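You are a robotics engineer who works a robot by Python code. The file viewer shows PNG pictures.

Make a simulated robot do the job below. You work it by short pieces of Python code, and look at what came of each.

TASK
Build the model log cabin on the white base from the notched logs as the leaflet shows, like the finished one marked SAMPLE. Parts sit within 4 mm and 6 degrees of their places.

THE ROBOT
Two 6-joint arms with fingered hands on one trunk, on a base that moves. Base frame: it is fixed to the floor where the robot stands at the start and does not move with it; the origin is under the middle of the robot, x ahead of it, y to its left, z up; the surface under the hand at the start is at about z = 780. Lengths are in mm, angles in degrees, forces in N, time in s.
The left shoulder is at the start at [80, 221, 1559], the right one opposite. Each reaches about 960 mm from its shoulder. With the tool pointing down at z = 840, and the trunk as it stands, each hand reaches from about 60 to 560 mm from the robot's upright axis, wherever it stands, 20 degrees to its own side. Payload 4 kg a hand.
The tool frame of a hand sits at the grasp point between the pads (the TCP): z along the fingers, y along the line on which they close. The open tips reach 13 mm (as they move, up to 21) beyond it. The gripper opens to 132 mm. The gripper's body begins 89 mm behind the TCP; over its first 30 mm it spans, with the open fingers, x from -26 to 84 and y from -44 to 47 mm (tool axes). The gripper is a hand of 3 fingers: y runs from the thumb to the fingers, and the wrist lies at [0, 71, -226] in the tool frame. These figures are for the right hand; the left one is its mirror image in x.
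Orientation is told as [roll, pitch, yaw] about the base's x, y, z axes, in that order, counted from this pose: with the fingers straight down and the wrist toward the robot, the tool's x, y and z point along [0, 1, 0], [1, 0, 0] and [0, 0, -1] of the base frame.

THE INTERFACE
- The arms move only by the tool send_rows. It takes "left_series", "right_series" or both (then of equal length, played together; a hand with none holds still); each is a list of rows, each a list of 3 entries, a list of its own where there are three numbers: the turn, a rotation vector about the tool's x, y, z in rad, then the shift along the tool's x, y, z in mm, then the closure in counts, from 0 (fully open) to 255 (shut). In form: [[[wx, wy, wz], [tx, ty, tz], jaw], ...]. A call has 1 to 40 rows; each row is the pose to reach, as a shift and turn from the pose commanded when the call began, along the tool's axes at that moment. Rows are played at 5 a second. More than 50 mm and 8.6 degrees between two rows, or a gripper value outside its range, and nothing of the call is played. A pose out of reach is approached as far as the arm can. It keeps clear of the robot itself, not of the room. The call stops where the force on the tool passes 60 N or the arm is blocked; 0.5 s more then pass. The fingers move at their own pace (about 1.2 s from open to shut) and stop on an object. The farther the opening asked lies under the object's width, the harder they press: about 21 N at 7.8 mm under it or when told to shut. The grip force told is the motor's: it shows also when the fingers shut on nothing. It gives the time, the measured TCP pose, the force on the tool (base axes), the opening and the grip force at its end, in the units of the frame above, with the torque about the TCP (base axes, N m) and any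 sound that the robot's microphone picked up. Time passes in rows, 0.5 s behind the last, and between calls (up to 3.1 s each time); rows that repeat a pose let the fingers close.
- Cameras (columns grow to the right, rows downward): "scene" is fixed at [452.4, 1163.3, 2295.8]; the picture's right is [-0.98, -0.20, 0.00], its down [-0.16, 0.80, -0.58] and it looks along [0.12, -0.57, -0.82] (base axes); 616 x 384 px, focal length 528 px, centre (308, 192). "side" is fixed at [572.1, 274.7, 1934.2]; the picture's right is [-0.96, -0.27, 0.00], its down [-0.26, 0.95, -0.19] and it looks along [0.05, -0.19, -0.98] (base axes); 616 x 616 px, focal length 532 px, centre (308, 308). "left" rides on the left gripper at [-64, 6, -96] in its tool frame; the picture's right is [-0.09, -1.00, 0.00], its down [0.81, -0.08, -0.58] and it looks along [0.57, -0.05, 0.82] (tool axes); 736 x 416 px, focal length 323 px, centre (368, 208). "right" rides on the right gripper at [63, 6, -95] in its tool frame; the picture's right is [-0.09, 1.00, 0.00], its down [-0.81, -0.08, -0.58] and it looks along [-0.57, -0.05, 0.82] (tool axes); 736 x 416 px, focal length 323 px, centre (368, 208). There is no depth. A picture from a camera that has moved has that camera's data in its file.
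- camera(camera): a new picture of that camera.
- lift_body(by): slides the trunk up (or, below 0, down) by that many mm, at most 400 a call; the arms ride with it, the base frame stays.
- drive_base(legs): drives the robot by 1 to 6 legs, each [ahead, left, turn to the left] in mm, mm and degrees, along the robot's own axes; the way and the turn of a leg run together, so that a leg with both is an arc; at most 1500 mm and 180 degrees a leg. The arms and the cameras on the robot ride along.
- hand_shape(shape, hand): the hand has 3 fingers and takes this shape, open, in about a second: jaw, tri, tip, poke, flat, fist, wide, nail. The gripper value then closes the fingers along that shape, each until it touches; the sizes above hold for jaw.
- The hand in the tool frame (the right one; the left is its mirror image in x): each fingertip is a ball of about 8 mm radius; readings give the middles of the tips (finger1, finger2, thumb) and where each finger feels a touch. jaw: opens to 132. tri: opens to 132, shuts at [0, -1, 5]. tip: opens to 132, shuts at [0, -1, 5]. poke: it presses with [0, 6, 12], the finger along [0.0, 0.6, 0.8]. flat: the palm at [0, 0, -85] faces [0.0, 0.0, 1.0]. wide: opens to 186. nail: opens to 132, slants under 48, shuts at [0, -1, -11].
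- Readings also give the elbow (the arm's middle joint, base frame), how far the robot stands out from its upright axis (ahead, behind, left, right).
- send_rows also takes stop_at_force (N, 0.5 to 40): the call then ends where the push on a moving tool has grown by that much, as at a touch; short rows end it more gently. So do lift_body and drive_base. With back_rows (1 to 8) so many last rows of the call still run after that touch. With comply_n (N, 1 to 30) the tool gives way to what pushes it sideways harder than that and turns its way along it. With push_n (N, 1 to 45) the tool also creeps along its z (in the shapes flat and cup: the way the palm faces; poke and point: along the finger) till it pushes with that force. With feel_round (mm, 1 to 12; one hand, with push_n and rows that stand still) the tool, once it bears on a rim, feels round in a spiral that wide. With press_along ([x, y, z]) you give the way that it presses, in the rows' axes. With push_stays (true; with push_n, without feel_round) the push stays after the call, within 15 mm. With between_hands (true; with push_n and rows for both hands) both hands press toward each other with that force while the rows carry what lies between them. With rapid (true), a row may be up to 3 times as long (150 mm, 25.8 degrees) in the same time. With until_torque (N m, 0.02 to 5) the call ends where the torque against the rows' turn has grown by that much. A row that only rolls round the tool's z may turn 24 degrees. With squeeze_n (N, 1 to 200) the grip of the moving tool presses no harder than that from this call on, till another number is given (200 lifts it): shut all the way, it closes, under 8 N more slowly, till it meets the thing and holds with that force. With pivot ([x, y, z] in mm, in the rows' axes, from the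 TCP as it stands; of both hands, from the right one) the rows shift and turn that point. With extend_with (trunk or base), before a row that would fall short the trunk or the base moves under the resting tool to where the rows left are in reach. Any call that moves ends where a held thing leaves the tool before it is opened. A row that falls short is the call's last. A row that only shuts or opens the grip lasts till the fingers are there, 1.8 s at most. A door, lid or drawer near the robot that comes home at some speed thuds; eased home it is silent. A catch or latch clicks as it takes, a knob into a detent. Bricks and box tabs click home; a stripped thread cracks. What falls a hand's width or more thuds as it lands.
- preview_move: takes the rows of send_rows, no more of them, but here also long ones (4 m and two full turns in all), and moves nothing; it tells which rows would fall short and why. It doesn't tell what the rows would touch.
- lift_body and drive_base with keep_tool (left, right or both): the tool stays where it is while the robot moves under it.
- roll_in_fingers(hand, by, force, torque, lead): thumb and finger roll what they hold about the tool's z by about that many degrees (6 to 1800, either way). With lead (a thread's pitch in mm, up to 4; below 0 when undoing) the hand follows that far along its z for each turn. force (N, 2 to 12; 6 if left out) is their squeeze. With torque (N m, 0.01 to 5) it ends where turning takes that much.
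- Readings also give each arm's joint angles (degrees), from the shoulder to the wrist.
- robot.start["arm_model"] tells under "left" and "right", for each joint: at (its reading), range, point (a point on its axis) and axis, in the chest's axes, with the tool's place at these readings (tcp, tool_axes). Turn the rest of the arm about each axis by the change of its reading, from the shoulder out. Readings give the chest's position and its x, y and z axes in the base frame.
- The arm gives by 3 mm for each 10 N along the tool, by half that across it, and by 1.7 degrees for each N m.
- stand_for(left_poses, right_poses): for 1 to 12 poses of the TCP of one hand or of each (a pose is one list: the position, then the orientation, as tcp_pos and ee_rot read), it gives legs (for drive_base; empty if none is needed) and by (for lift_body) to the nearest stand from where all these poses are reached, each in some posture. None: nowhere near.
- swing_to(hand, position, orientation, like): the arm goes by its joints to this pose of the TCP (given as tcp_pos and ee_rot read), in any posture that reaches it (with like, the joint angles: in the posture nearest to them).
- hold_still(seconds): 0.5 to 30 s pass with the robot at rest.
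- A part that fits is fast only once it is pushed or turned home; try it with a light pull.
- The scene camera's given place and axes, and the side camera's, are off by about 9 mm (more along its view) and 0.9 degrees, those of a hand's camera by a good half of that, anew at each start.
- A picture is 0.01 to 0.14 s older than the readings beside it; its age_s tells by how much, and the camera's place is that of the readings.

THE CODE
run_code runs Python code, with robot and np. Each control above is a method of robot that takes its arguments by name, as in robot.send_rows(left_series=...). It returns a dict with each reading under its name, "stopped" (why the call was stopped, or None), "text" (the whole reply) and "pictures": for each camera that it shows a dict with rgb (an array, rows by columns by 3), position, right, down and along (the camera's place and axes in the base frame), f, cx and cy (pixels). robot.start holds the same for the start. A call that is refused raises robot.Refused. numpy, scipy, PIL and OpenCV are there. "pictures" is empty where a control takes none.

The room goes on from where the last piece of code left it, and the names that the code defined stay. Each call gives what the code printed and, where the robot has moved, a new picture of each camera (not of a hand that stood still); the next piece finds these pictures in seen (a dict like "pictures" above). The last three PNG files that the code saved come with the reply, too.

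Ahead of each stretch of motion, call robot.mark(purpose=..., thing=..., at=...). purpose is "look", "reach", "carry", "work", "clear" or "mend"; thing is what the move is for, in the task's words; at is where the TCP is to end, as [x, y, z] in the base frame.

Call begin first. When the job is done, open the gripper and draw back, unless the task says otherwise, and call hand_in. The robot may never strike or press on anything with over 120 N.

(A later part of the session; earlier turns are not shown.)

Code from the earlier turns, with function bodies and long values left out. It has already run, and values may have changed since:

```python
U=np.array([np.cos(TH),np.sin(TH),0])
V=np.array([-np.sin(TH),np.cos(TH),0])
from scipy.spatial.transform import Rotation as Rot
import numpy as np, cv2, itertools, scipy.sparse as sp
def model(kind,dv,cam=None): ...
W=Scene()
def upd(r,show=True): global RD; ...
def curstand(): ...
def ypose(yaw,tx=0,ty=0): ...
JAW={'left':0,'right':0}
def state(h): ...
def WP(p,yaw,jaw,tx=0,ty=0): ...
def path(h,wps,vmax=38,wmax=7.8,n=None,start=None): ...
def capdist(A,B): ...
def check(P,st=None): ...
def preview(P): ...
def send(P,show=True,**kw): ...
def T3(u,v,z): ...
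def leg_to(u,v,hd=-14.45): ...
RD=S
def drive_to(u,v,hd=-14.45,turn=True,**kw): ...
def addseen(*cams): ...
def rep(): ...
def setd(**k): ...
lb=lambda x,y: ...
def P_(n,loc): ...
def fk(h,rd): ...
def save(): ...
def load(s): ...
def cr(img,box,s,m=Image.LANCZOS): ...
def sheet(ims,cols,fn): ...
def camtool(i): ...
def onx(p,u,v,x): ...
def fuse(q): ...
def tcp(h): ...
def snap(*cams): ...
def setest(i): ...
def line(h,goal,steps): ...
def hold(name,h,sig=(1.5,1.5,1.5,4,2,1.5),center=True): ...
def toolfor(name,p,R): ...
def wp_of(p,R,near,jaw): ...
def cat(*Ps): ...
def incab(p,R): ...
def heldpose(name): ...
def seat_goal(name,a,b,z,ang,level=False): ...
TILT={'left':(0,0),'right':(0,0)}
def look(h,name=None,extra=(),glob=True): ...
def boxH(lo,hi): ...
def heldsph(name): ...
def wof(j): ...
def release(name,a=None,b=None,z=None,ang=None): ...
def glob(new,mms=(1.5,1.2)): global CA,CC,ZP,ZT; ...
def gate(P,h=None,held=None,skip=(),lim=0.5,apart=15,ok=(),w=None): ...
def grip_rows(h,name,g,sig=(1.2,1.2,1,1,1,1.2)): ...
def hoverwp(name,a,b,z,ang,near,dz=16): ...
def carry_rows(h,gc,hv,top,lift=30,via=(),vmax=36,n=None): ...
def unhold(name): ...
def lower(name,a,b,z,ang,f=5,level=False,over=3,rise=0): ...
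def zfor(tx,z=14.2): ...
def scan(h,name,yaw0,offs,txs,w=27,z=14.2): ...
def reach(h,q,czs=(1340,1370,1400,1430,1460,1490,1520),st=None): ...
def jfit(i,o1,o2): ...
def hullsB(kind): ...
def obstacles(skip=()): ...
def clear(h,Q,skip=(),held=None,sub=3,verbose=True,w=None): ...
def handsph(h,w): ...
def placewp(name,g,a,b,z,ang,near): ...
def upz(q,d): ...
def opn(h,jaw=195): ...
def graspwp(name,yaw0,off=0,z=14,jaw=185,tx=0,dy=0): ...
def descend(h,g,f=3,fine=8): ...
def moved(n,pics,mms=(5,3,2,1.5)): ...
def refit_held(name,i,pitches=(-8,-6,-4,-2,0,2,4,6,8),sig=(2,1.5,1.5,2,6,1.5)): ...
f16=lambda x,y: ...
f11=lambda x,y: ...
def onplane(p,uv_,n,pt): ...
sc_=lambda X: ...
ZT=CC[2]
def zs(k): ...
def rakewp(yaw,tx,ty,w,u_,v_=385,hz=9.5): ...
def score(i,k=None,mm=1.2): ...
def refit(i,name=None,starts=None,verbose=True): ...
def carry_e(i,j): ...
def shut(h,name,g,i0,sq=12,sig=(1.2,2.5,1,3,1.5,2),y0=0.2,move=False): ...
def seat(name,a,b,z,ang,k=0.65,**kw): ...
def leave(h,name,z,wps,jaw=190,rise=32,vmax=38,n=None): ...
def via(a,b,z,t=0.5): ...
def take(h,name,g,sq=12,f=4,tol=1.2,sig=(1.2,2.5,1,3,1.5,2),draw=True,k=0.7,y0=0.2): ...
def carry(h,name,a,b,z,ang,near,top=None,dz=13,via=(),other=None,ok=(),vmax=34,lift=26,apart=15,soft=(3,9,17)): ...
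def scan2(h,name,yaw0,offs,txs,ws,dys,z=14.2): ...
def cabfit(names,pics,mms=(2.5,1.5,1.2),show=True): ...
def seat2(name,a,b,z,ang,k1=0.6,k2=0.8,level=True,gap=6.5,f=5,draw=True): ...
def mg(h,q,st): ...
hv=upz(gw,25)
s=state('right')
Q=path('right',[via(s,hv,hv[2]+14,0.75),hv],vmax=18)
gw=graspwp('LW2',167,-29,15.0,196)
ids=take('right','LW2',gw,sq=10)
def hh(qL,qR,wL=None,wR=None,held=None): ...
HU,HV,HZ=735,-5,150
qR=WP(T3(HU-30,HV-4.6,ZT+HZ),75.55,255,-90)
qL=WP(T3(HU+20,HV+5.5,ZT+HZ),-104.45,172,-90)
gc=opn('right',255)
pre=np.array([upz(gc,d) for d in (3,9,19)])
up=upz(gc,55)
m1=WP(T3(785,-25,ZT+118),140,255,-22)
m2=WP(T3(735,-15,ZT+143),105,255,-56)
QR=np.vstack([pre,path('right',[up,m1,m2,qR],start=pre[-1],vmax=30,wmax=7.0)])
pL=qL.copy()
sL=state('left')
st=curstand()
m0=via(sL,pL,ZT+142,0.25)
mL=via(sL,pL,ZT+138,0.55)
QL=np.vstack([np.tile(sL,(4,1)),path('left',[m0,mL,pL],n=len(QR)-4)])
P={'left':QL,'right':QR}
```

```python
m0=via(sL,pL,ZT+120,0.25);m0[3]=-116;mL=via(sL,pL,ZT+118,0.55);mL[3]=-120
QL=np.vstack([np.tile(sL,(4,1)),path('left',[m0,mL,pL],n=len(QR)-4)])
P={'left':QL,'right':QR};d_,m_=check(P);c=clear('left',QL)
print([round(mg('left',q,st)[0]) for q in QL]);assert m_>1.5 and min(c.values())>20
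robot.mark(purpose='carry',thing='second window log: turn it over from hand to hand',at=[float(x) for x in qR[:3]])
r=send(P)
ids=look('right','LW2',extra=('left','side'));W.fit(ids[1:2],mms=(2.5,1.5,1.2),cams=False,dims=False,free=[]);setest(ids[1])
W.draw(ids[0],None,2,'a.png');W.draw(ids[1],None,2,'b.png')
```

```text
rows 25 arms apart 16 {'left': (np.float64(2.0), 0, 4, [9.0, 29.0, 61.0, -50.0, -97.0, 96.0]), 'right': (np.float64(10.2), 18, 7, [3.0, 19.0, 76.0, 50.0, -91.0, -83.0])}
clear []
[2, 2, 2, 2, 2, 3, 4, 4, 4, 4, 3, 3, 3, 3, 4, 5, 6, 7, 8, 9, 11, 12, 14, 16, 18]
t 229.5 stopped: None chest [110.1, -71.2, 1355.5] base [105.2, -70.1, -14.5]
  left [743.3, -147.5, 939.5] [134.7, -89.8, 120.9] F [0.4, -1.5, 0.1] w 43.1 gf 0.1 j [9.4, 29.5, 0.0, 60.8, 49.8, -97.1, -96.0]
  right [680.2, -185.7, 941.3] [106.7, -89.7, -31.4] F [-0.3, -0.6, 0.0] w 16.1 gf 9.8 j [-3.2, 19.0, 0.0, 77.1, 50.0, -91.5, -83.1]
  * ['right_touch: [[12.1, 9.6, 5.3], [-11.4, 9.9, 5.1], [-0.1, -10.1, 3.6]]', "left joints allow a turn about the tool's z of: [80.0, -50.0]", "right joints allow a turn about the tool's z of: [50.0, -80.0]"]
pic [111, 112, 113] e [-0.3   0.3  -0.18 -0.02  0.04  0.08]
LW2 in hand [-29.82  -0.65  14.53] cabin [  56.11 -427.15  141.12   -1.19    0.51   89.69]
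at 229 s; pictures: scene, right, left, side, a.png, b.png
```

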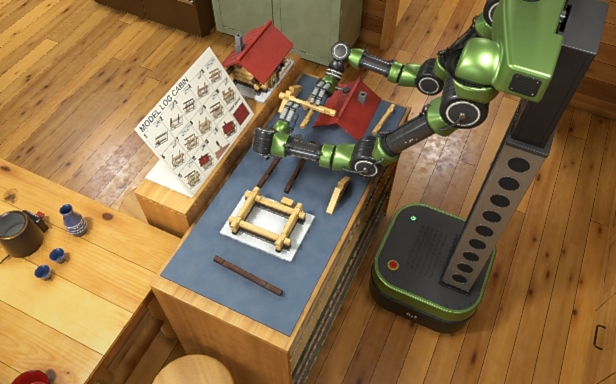

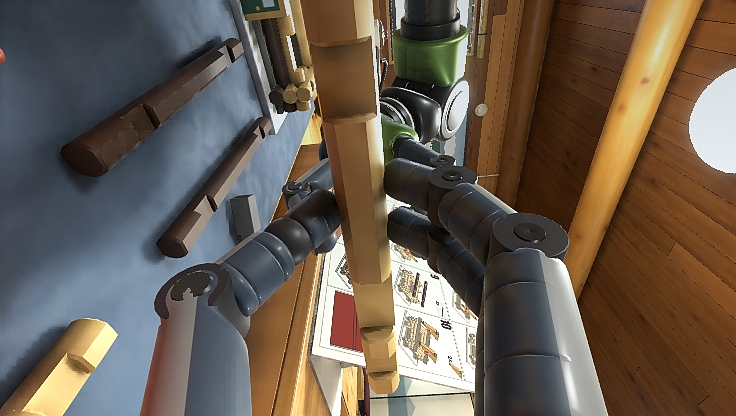

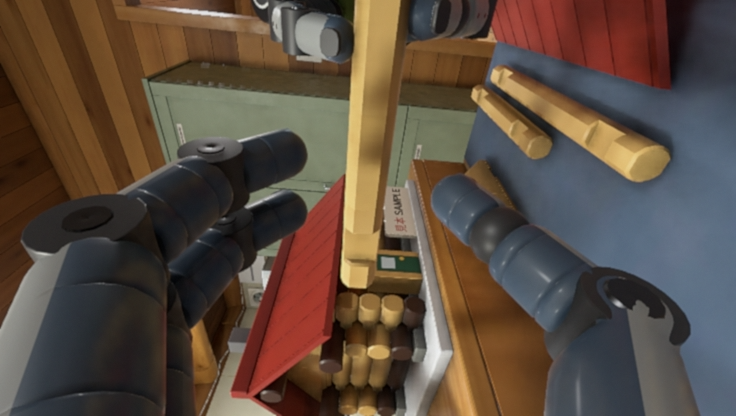

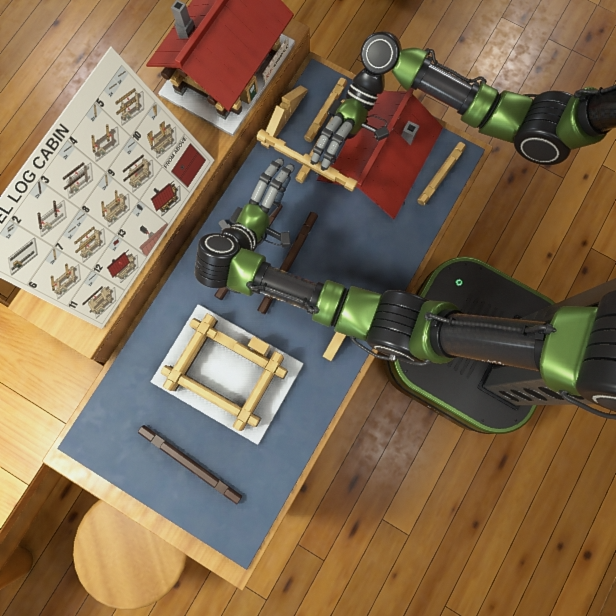

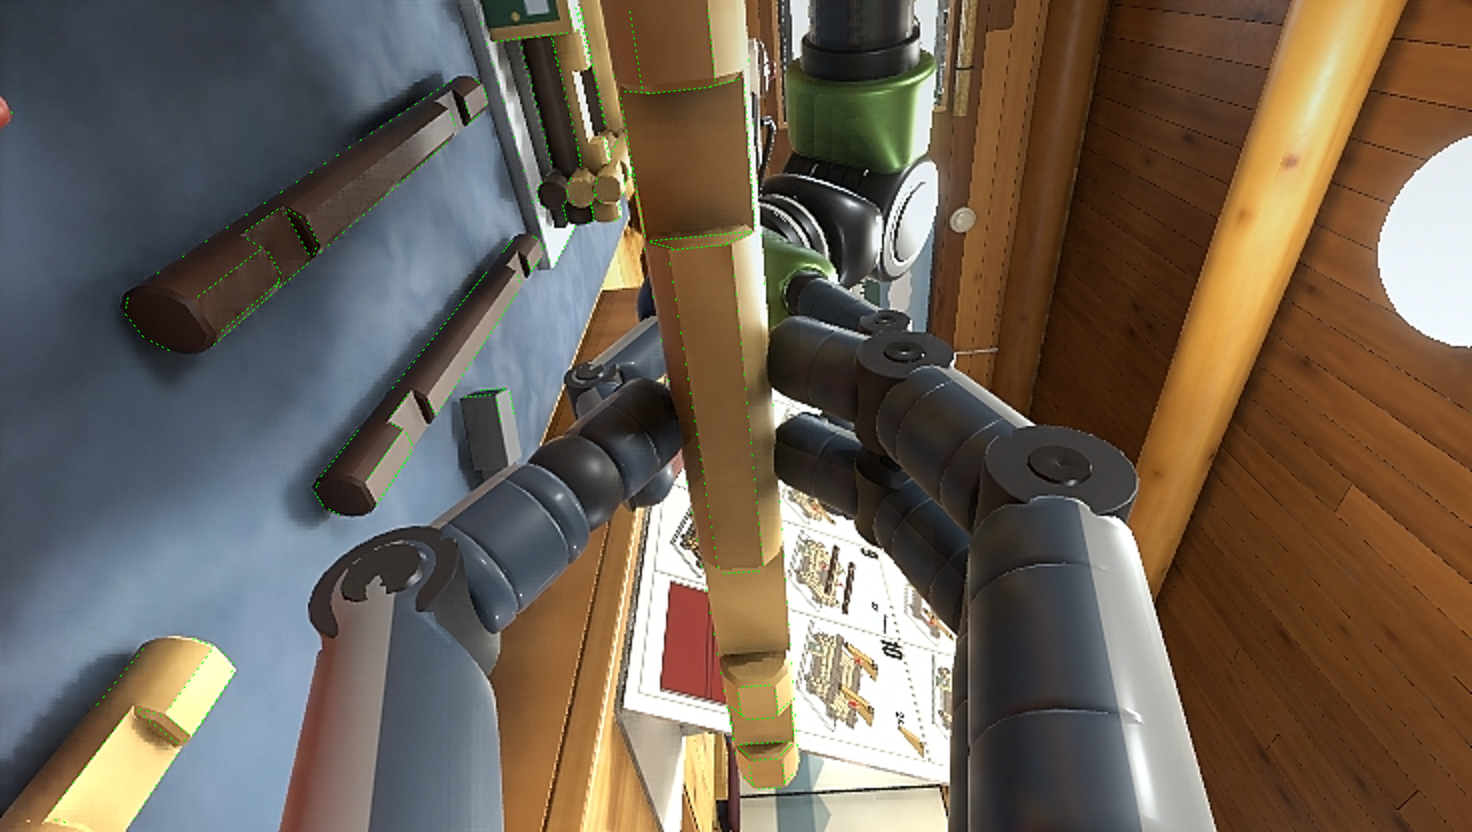

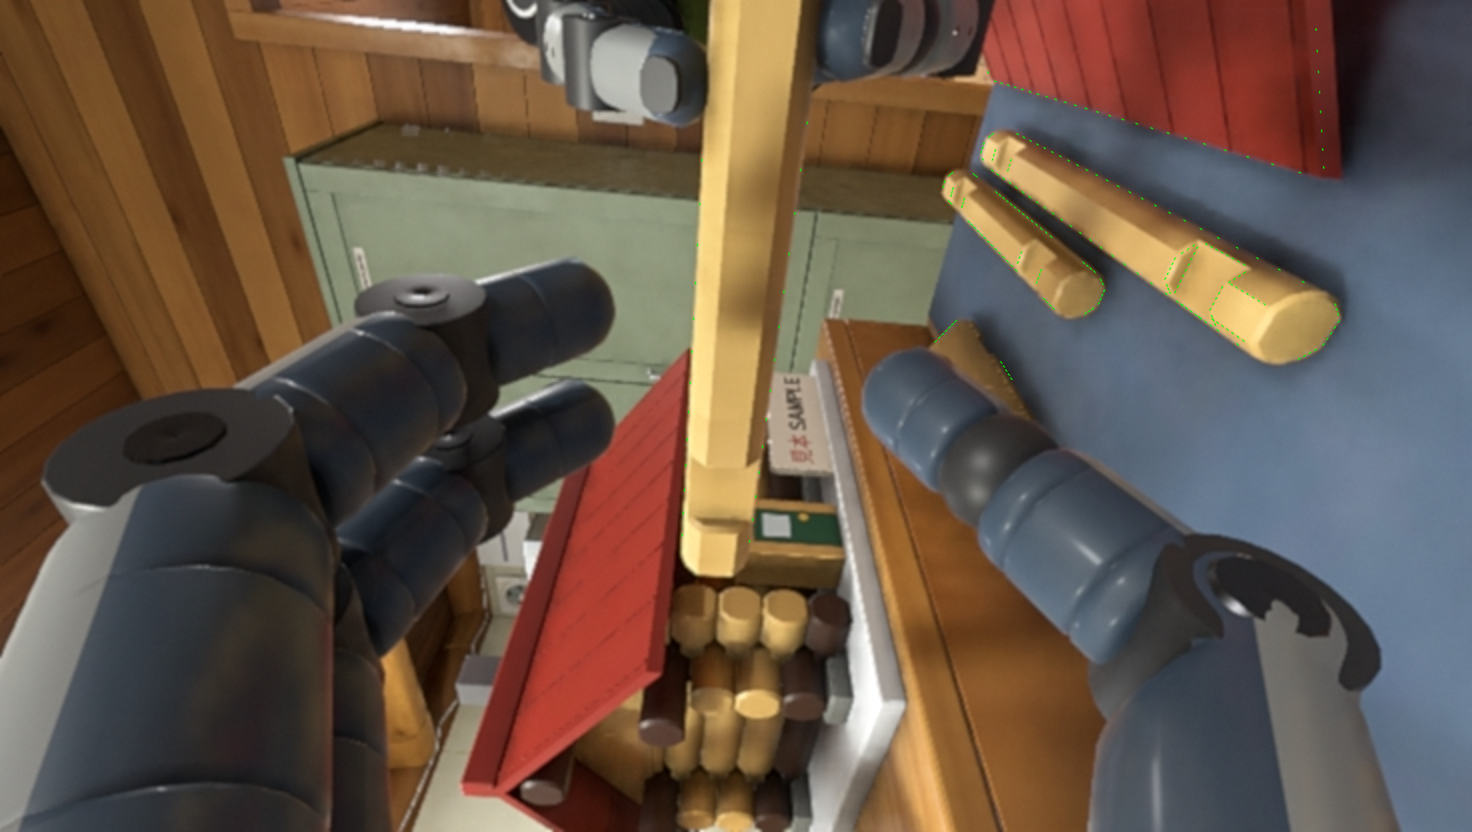

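```python
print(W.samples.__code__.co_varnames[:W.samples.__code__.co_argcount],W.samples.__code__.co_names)
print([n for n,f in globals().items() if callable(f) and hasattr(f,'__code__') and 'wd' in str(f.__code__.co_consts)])
def inhand_flip(i):
    """the window log, seen from its uncut side, in the left tool frame"""
    p,R=heldpose('LW2');p2=p+R@[0,0,18.8];R2=R@np.diag([1.,-1,-1]);pt_,Rt=W.tool(W.pics[i],'left')
    W.add('LW2f','M',Rt.T@(p2-pt_),Rt.T@R2,mode='held',hand='left',sig=(3,3,3,3,2,2));k=W.world['LW2f']
    W.pics[i]['world']['LW2f']=k;W.pics[i]['world'].pop('LW2',None)
    p0=W.inst[k]['p'].copy()
    W.fit([i],mms=(4,3,2,1.5,1.2),cams=False,dims=False,free=[k]);setest(i);I=W.inst[k]
    print('predicted',(p0+I['R']@[0,0,9.4]).round(1),'seen',(I['p']+I['R']@[0,0,9.4]).round(1),Rot.from_matrix(I['R']@np.diag([1.,-1,-1])).as_rotvec(degrees=True).round(1),round(score(i,k)))
    del W.world['LW2f'];return k
kf=inhand_flip(ids[1]);W.draw(ids[1],None,2,'b.png')
```

```text
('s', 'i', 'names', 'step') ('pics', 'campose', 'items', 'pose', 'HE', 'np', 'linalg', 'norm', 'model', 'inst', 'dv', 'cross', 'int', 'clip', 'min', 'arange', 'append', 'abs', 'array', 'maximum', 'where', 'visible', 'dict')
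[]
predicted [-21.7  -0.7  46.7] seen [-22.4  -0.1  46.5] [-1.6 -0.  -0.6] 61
at 229 s; pictures: b.png
```

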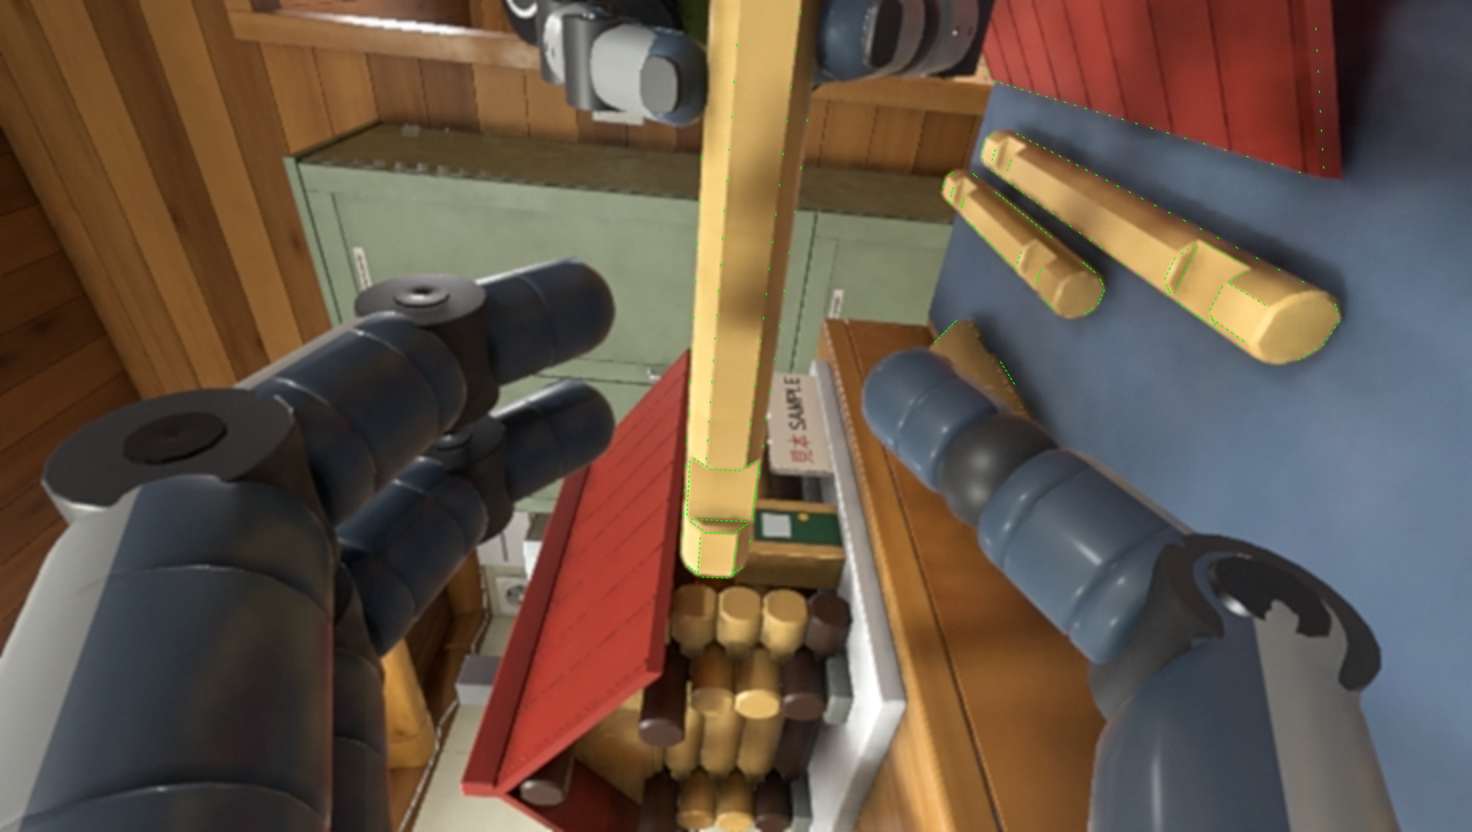

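```python
m=model('W',W.dv) if 'model' in globals() else None
print(type(m),len(m));print([np.shape(x) if not isinstance(x,(list,dict)) else (type(x),len(x)) for x in m] if isinstance(m,tuple) else m.keys() if isinstance(m,dict) else m[:2])
try:
    E=m[0] if isinstance(m,tuple) else m
    E=np.array(E);print(E.shape)
    P_=E.reshape(-1,3);print(np.unique(P_[(P_[:,0]>5)&(P_[:,0]<56)].round(1),axis=0))
except Exception as e:print(e)
```

```text
<class 'tuple'> 2
[(<class 'list'>, 0), (<class 'list'>, 7)]
(0,)
[]
at 229 s; pictures: none, as the robot has not moved
```

```python
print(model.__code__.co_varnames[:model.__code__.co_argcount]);x=m[1][0];print(type(x),len(x))
for x in m[1]:
    try:
        A=np.array(x if not isinstance(x,tuple) else x[0]);print(A.shape, A.reshape(-1,A.shape[-1]).min(0).round(1),A.reshape(-1,A.shape[-1]).max(0).round(1))
    except Exception as e:print(e,type(x))
```

```text
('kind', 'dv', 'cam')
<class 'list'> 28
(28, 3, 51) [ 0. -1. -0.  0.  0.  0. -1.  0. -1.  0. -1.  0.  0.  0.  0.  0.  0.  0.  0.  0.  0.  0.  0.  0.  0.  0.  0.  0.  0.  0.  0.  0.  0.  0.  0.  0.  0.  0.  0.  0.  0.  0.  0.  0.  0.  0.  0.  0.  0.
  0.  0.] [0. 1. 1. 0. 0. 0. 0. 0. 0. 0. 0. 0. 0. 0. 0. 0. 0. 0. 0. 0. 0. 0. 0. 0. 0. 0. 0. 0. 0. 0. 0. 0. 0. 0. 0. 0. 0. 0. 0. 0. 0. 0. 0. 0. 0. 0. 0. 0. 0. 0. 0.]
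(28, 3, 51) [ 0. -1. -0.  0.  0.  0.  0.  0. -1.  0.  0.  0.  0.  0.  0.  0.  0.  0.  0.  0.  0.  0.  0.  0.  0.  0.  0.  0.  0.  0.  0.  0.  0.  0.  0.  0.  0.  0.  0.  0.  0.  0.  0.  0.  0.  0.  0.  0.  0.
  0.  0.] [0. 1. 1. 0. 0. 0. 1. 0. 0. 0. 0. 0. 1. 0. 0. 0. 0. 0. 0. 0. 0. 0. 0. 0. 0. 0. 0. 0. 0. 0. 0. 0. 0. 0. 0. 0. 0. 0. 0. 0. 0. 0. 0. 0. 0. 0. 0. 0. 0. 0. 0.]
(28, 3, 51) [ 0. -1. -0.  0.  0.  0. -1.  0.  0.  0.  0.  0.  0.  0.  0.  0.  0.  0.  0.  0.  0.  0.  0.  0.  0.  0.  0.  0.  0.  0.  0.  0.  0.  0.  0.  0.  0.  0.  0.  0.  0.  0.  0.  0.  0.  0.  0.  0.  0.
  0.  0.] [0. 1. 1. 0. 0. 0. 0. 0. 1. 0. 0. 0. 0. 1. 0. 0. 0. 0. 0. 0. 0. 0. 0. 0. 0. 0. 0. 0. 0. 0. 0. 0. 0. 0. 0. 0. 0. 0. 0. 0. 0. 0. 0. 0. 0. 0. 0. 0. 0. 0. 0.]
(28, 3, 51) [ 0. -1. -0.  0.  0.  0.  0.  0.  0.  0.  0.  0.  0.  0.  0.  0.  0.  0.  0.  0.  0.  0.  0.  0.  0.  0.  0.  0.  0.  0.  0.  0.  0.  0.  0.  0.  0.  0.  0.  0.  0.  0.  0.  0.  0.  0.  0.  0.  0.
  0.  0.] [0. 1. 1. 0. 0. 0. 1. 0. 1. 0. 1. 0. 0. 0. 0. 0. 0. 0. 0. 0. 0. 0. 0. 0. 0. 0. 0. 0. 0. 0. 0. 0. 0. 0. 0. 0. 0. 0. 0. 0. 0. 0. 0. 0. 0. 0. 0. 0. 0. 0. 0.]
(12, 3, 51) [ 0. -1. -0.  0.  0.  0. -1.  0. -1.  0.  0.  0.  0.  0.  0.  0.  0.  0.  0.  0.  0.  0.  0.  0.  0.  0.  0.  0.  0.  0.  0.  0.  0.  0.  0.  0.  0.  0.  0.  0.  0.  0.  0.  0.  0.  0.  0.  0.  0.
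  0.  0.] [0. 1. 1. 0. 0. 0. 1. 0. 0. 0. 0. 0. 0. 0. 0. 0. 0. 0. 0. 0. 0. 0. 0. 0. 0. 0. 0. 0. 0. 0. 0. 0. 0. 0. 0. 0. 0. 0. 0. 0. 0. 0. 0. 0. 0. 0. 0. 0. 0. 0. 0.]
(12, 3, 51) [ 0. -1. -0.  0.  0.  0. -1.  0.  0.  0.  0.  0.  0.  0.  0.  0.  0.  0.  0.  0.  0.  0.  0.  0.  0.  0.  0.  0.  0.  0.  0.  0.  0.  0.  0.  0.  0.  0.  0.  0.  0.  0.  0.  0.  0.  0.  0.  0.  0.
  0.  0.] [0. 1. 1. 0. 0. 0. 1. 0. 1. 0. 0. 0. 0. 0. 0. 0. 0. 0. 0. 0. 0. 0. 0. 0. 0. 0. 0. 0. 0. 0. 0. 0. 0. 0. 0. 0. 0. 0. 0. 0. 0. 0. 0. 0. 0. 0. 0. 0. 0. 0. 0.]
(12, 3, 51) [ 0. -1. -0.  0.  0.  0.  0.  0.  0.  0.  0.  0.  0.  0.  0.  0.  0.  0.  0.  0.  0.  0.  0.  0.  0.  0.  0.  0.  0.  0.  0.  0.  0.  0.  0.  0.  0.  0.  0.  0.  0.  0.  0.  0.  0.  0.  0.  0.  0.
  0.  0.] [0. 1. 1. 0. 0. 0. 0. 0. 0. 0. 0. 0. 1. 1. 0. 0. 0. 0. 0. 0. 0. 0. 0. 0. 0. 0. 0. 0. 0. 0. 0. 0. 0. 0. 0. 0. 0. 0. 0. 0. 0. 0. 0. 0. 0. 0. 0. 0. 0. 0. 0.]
at 229 s; pictures: none, as the robot has not moved
```

```python
def rel_rows(h,T,n,jaw,prof=None):
    dp,dR=T;w=Rot.from_matrix(dR).as_rotvec();prof=prof or [(i+1)/n for i in range(n)]
    rows=[]
    for t in prof:
        tt=min(1,t*1.8);rows.append([(w*tt).tolist(),[float(dp[0]*tt),float(dp[1]*tt),float(dp[2]*t)],int(jaw)])
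    return rows
I=W.inst[kf];Rdes=np.diag([1.,-1,-1]);cdes=np.array([-18,0.0,5.6]);c=I['p']+I['R']@[0,0,9.4]
dR=I['R']@Rdes.T;dp=c-dR@cdes;print(dp.round(1),Rot.from_matrix(dR).as_rotvec(degrees=True).round(1))
rows=rel_rows('left',(dp,dR),7,186,prof=[0.15,0.33,0.51,0.69,0.84,0.95,1])
pt_,Rt=tcp('left');robot.mark(purpose='reach',thing='second window log, held by the right hand',at=[float(x) for x in pt_+Rt@dp])
r=upd(robot.send_rows(left_series=rows,stop_at_force=4));JAW['left']=186
ids=look('right','LW2',extra=('left',));W.fit(ids[1:2],mms=(2.5,1.5,1.2),cams=False,dims=False,free=[]);setest(ids[1])
kf=inhand_flip(ids[1]);W.draw(ids[1],None,2,'b.png')
```

```text
[-4.4 -0.4 40.9] [-1.6 -0.  -0.6]
t 231.7 stopped: None chest [110.0, -71.4, 1355.5] base [105.2, -70.1, -14.5]
  left [727.7, -186.7, 939.1] [-162.0, -88.6, 57.4] F [0.5, -0.7, -0.9] w 36.0 gf 0.0 j [5.4, 27.6, 0.0, 63.0, 51.3, -94.7, -92.6]
  right [680.1, -185.7, 941.1] [105.8, -89.6, -30.5] F [0.1, -0.6, 0.8] w 16.1 gf 10.0 j [-3.2, 19.0, 0.0, 77.1, 50.0, -91.5, -83.1]
  * ['right_touch: [[11.9, 10.4, 4.9], [-11.3, 9.8, 5.0], [-0.1, -10.5, 4.3]]', "left joints allow a turn about the tool's z of: [80.0, -50.0]"]
pic [114, 115] e [-0.28  0.34 -0.25 -0.04  0.03  0.09]
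LW2 in hand [-29.8   -0.64  14.41] cabin [  55.98 -427.24  140.86   -1.17    0.54   89.7 ]
predicted [-16.   -0.6   5.4] seen [-16.3  -0.3   5. ] [ 0.3 -0.6  0. ] 57
at 232 s; pictures: scene, left, side, b.png
```

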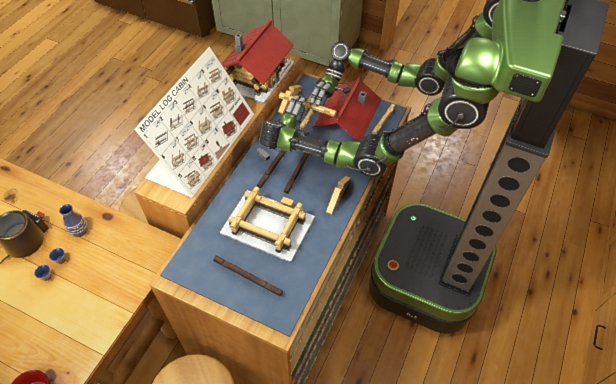

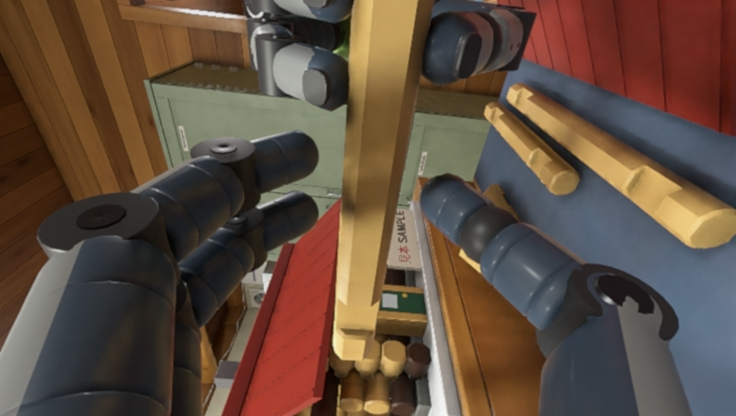

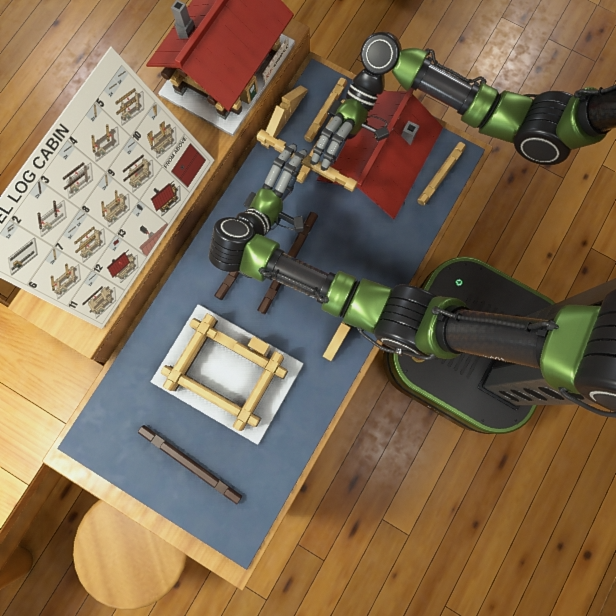

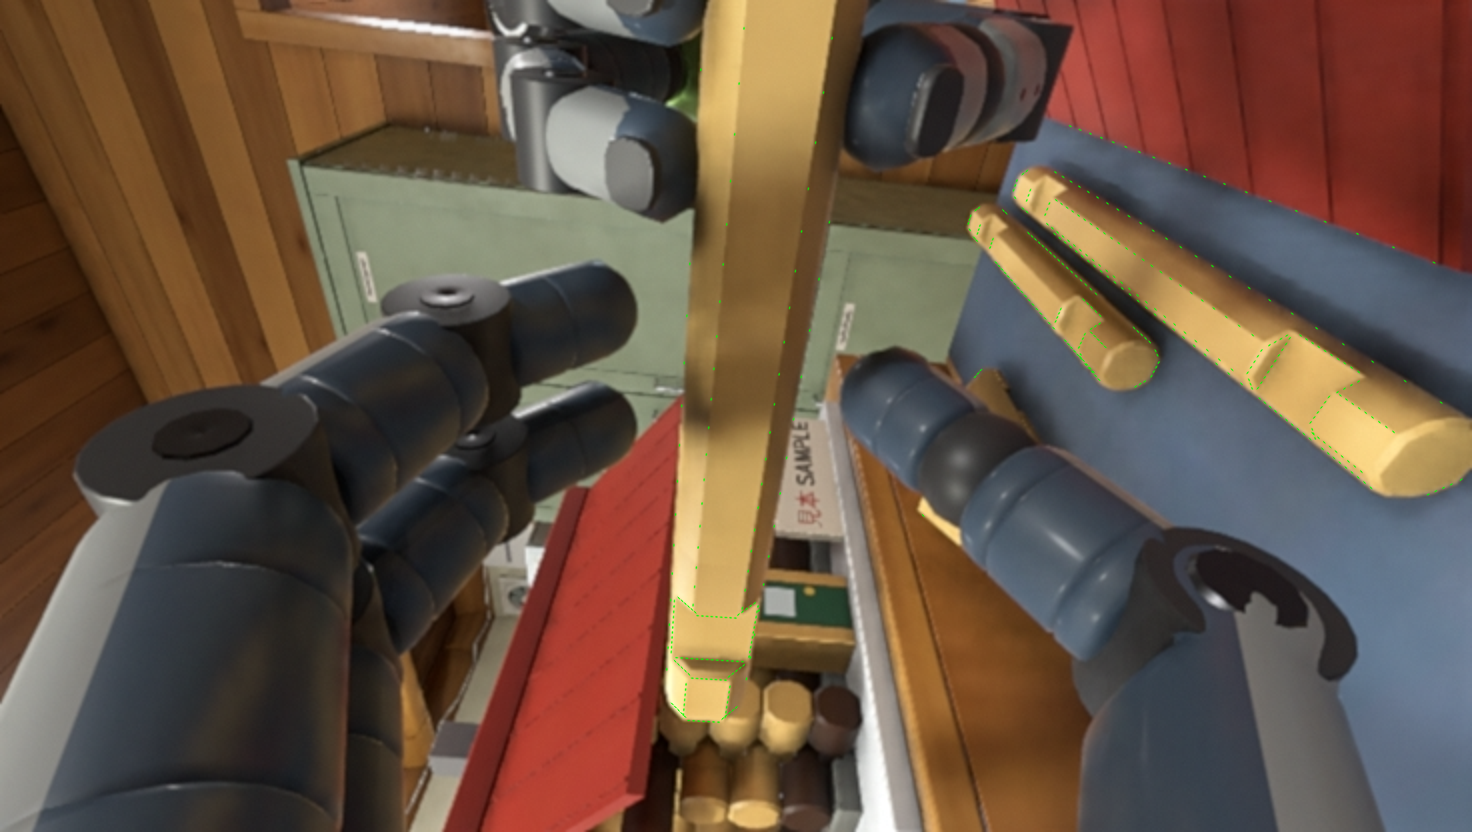

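```python
r=upd(robot.send_rows(left_series=[[[0,0,0],[0,0,0],255]],squeeze_n=10));JAW['left']=255;print(RD['left_fingertips'])
ids=look('right','LW2',extra=('left',));W.fit(ids[1:2],mms=(2.5,1.5,1.2),cams=False,dims=False,free=[]);setest(ids[1])
kf=inhand_flip(ids[1]);W.draw(ids[1],None,2,'b.png')
```

```text
t 233.3 stopped: None chest [110.0, -71.4, 1355.5] base [105.2, -70.1, -14.5]
  left [727.6, -186.7, 939.0] [-162.0, -88.5, 57.5] F [0.4, -0.3, 0.2] w 18.3 gf 10.4 j [5.4, 27.6, 0.0, 63.0, 51.3, -94.7, -92.7]
  right [680.1, -185.6, 941.3] [109.6, -89.6, -34.5] F [0.3, 0.2, 0.2] w 16.1 gf 9.7 j [-3.2, 19.0, 0.0, 77.1, 50.0, -91.5, -83.1]
  * ['left_mean force: [-0.06, 0.03, 0.06]', 'left_touch: [[-10.7, 9.5, 5.2], [12.3, 9.7, 4.9], [-0.3, -10.1, 4.1]]', 'right_mean force: [0.03, 0.1, -0.28]', 'right_touch: [[11.5, 10.3, 4.5], [-11.9, 10.0, 5.2], [-0.3, -10.6, 4.9]]', "left joints allow a turn about the tool's z of: [80.0, -50.0]"]
[[-11.7, 16.5, 4.8], [11.6, 16.2, 4.7], [0.2, -15.8, 3.1]]
pic [116, 117] e [-0.44  0.39 -0.16 -0.04  0.03  0.15]
LW2 in hand [-29.69  -0.57  14.55] cabin [  55.78 -427.07  141.17   -0.86    0.26   89.52]
predicted [-16.1   0.    5.3] seen [-16.1   0.3   4.8] [ 0.1 -0.4  0.3] 49
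at 233 s; pictures: scene, right, left, side, b.png
```

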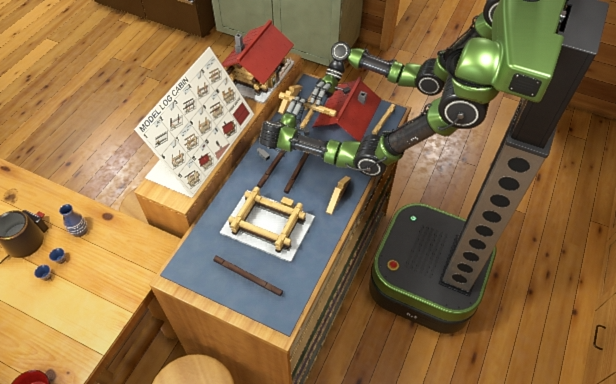

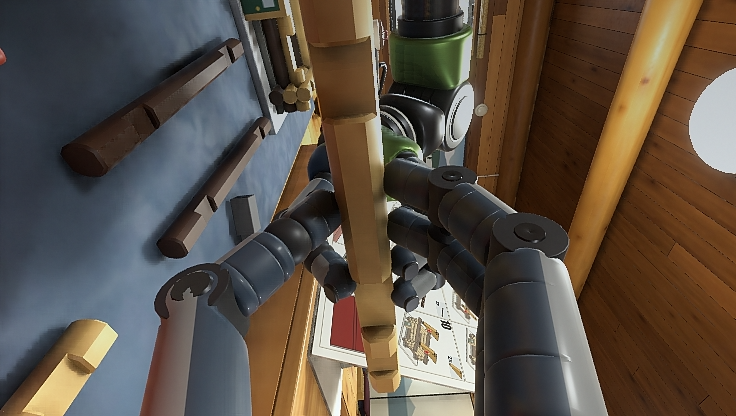

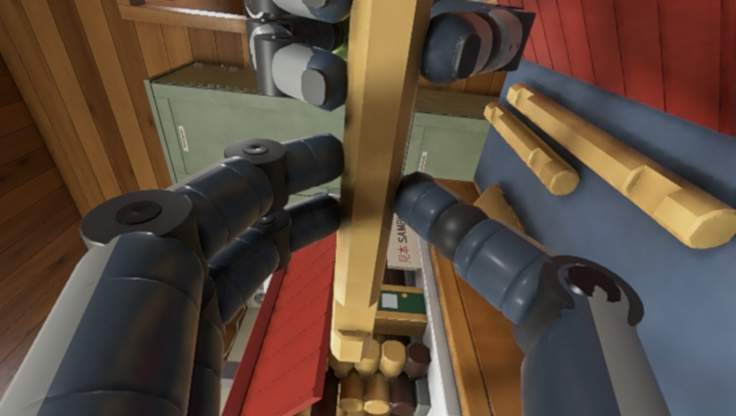

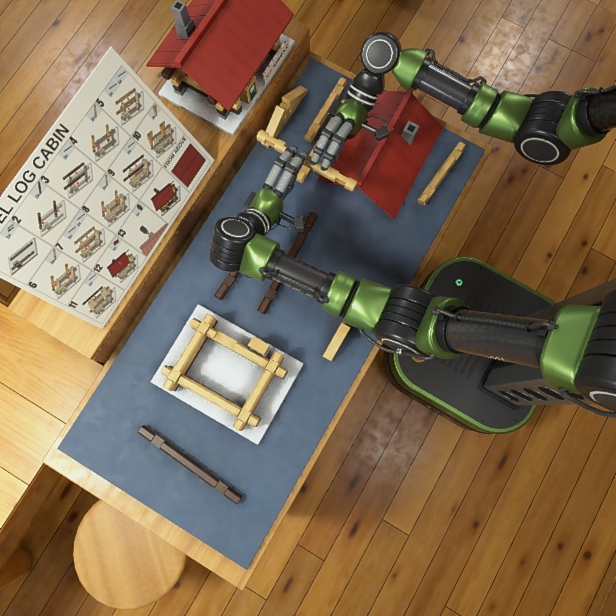

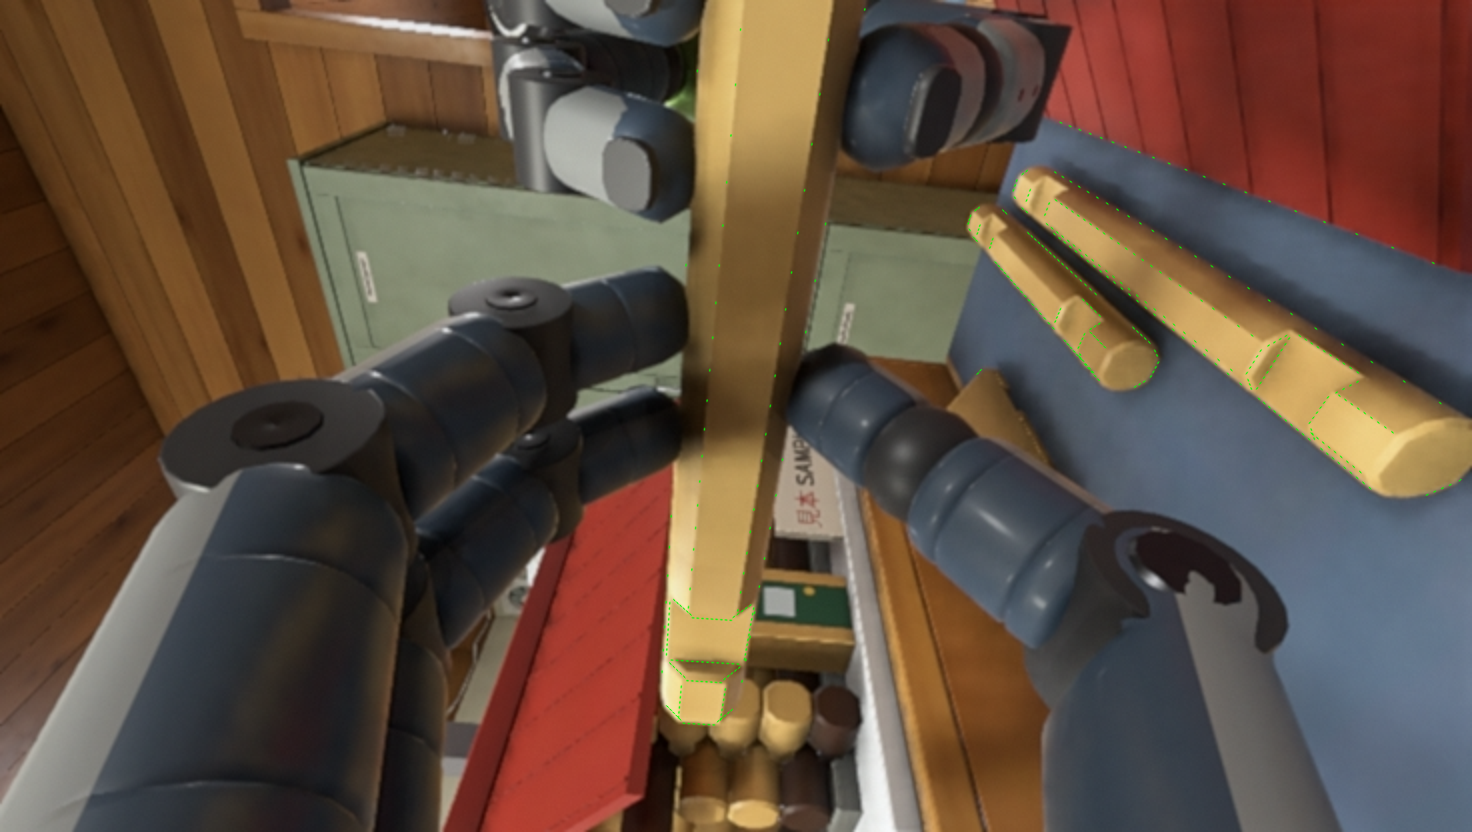

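```python
I=W.inst[kf];W.add('LW2','M',I['p'],I['R'],mode='held',hand='left',sig=(1.2,1.5,1.2,3,2,2));TILT['left']=(0,0)
sL=qL.copy();sL[:3]=tcp('left')[0];sL[6]=255;sR=qR.copy();sR[:3]=tcp('right')[0]
g5=graspwp('LS5',160,0,15.0,190);reach('right',g5);scan2('right','LS5',160,[0,15],[0],[34],[0],z=15)
hv5=upz(g5,27);oR=sR.copy();oR[6]=180;b1=oR.copy();b1[:3]-=40*V
r1=WP(T3(650,-110,ZT+165),100,185,-62);r2=WP(T3(530,-170,ZT+125),140,190,-18)
QR=np.vstack([oR[None],path('right',[b1,r1,r2,upz(hv5,25),hv5],start=oR,vmax=34,wmax=7.5)])
for n in ('LS3','LS4'):print(n,incab(*W.pose(W.world[n],W.pics[-1])))
hv=hoverwp('LW2',0,-54.6,zs(5)+0.8,-0.3,-103,dz=14);print(hv.round(1))
l1=via(sL,hv,ZT+135,0.25);l1[3]=-114;l2=via(sL,hv,ZT+125,0.55);l2[3]=-119;l3=via(sL,hv,hv[2]+20,0.92);l3[3]=-107
QL=path('left',[l1,l2,l3,hv],start=sL,vmax=26,wmax=6.5);QL=np.vstack([np.tile(sL,(3,1)),QL])
n=max(len(QL),len(QR));pad=lambda Q,n:np.vstack([Q,np.tile(Q[-1],(n-len(Q),1))]);print(len(QL),len(QR))
P={'left':pad(QL,n),'right':pad(QR,n)};print(check(P));clear('left',P['left'],held='LW2');clear('right',P['right'])
st=curstand();print([round(mg('right',q,st)[0]) for q in QR]);print([round(mg('left',q,st)[0]) for q in QL])
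print([round(hh(a,b,18,None)) for a,b in zip(P['left'],P['right'])][:8])
```

```text
1340:18(0.54,-69,-154) 1370:19(0.57,-64,-153) 1400:21(0.60,-59,-151) 1430:23(0.64,-55,-149) 1460:25(0.68,-50,-147) 1490:27(0.71,-46,-145) 1520:30(0.75,-41,-142)
LS5 off 0 tx 0 w 34 dy 0 [('table', 2.1), ('ROOF', 12.1), ('shelf', 355.9)]
LS5 off 15 tx 0 w 34 dy 0 [('table', 2.1), ('ROOF', 10.4), ('shelf', 354.5)]
LS3 [80.85 -0.06 42.3  90.02  0.    0.  ]
LS4 [-80.69   1.25  41.6  -89.89   0.     0.  ]
[ 760.4  192.9  879.5 -103.4   -0.1    0.4  255. ]
20 21
rows 21 arms apart -23 {'left': (np.float64(3.6), 10, 6, [15.0, 21.0, 90.0, 39.0, -98.0, 114.0]), 'right': (np.float64(-8.7), 10, 10, [20.0, -22.0, 129.0, -17.0, -71.0, -155.0])}
(np.float64(-23.48488289690998), np.float64(-8.73207548742431))
clear [('*LS3', 8.3, 19.0), ('*LS4', 8.8, 19.0), ('*LW1', 15.2, 19.0), ('*BASE', 16.7, 19.0), ('LW1', 19.4, 19.0), ('BASE', 22.4, 19.0), ('*LS1', 25.2, 19.0)]
clear [('LS5', 18.9, 20.0), ('ROOF', 29.1, 20.0), ('table', 29.1, 20.0)]
[23, 22, 18, 11, 6, 1, -2, -5, -7, -9, -9, -8, -6, -3, 1, 7, 13, 15, 13, 15, 17]
[20, 20, 20, 18, 14, 11, 8, 6, 5, 4, 4, 4, 5, 6, 7, 9, 11, 13, 16, 17]
[7, 13, 41, 69, 99, 128, 157, 187]
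at 233 s; pictures: none, as the robot has not moved
```

```python
res=[]
import itertools
for u1,z1,y1,t1,y2,t2,z2 in itertools.product((660,700),(140,160),(110,125,140),(-60,-40),(150,160),(-10,0),(125,)):
    r1=WP(T3(u1,-115,ZT+z1),y1,185,t1);r2=WP(T3(570,-170,ZT+z2),y2,190,t2)
    Q=path('right',[b1,r1,r2,upz(hv5,30),hv5],start=oR,vmax=34,wmax=7.5)
    m=min(mg('right',q,st)[0] for q in Q[::2]);res.append((m,len(Q),u1,z1,y1,t1,y2,t2,z2))
res.sort(reverse=True)
for x in res[:8]:
    _,_,u1,z1,y1,t1,y2,t2,z2=x;r1=WP(T3(u1,-115,ZT+z1),y1,185,t1);r2=WP(T3(570,-170,ZT+z2),y2,190,t2)
    Q=path('right',[b1,r1,r2,upz(hv5,30),hv5],start=oR,vmax=34,wmax=7.5);c=clear('right',Q,verbose=False);print(np.round(x,1),round(c['ROOF'],1))
```

```text
[  4.7  25.  700.  140.  140.  -60.  160.    0.  125. ] 28.4
[  4.3  25.  700.  140.  140.  -60.  150.    0.  125. ] 28.2
[  4.2  24.  700.  140.  140.  -40.  150.    0.  125. ] 29.1
[  4.2  22.  700.  140.  140.  -40.  150.  -10.  125. ] 24.5
[  3.9  24.  700.  140.  140.  -40.  160.    0.  125. ] 29.1
[  3.8  23.  700.  140.  140.  -40.  160.  -10.  125. ] 24.4
[  3.6  24.  700.  140.  140.  -60.  160.  -10.  125. ] 23.1
[  3.5  24.  700.  140.  125.  -60.  160.    0.  125. ] 28.5
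at 233 s; pictures: none, as the robot has not moved
```

```python
r1=WP(T3(700,-115,ZT+138),138,185,-45);r2=WP(T3(570,-170,ZT+122),155,190,-4)
QR=np.vstack([oR[None],path('right',[b1,r1,r2,upz(hv5,30),hv5],start=oR,vmax=34,wmax=7.5)])
n=max(len(QL),len(QR));P={'left':pad(QL,n),'right':pad(QR,n)};check(P);c=clear('right',P['right']);print([round(mg('right',q,st)[0]) for q in QR])
assert c['ROOF']>15
preview(P)
robot.mark(purpose='carry',thing='window log, cut down (step 7, front wall)',at=[float(x) for x in upz(hv,-14)[:3]])
r=send(P);ids=look('left','LW2',extra=('right','side'));W.draw(ids[0],None,2,'a.png')
```

```text
rows 24 arms apart -23 {'left': (np.float64(3.6), 10, 6, [15.0, 21.0, 90.0, 39.0, -98.0, 114.0]), 'right': (np.float64(4.4), 8, 10, [20.0, -22.0, 129.0, -17.0, -71.0, -155.0])}
clear [('LS5', 18.9, 23.0), ('ROOF', 24.1, 17.3), ('table', 29.1, 23.0)]
[23, 22, 18, 13, 9, 7, 5, 5, 4, 4, 5, 5, 6, 6, 7, 8, 11, 15, 16, 15, 14, 13, 15, 17]
every row is in reach
left fingertips at the last pose, as now bent (base frame): [[745.0, 181.0, 873.0], [769.0, 176.0, 874.0], [764.0, 209.0, 875.0]]
right fingertips at the last pose, as now bent (base frame): [[411.0, -314.0, 824.0], [419.0, -292.0, 824.0], [446.0, -314.0, 825.0]]
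t 239.4 stopped: None chest [108.5, -71.3, 1356.3] base [105.2, -70.1, -14.5]
  left [759.9, 194.0, 877.1] [0.1, -0.5, -103.6] F [0.7, 0.1, -0.8] w 17.8 gf 9.9 j [15.1, 20.8, 0.0, 90.0, -38.5, -97.2, -113.6]
  right [429.5, -306.6, 829.2] [-0.1, -0.1, 160.3] F [0.4, 0.9, 0.3] w 34.4 gf 0.0 j [-19.7, -21.8, 0.0, 128.6, -16.6, -70.3, -154.6]
  * ['left_touch: [[-10.1, 10.1, 5.2], [11.2, 10.5, 5.4], [0.2, -9.8, 4.7]]', "left joints allow a turn about the tool's z of: [60.0, -30.0]", "right joints allow a turn about the tool's z of: [70.0, -10.0]"]
pic [118, 119, 120] e [-0.19  0.23  0.68 -0.03  0.    0.02]
LW2 in hand [-16.32   0.08  14.47] cabin [ -0.94 -53.66  64.23   0.04  -1.2   -0.01]
at 239 s; pictures: scene, right, left, side, a.png
```

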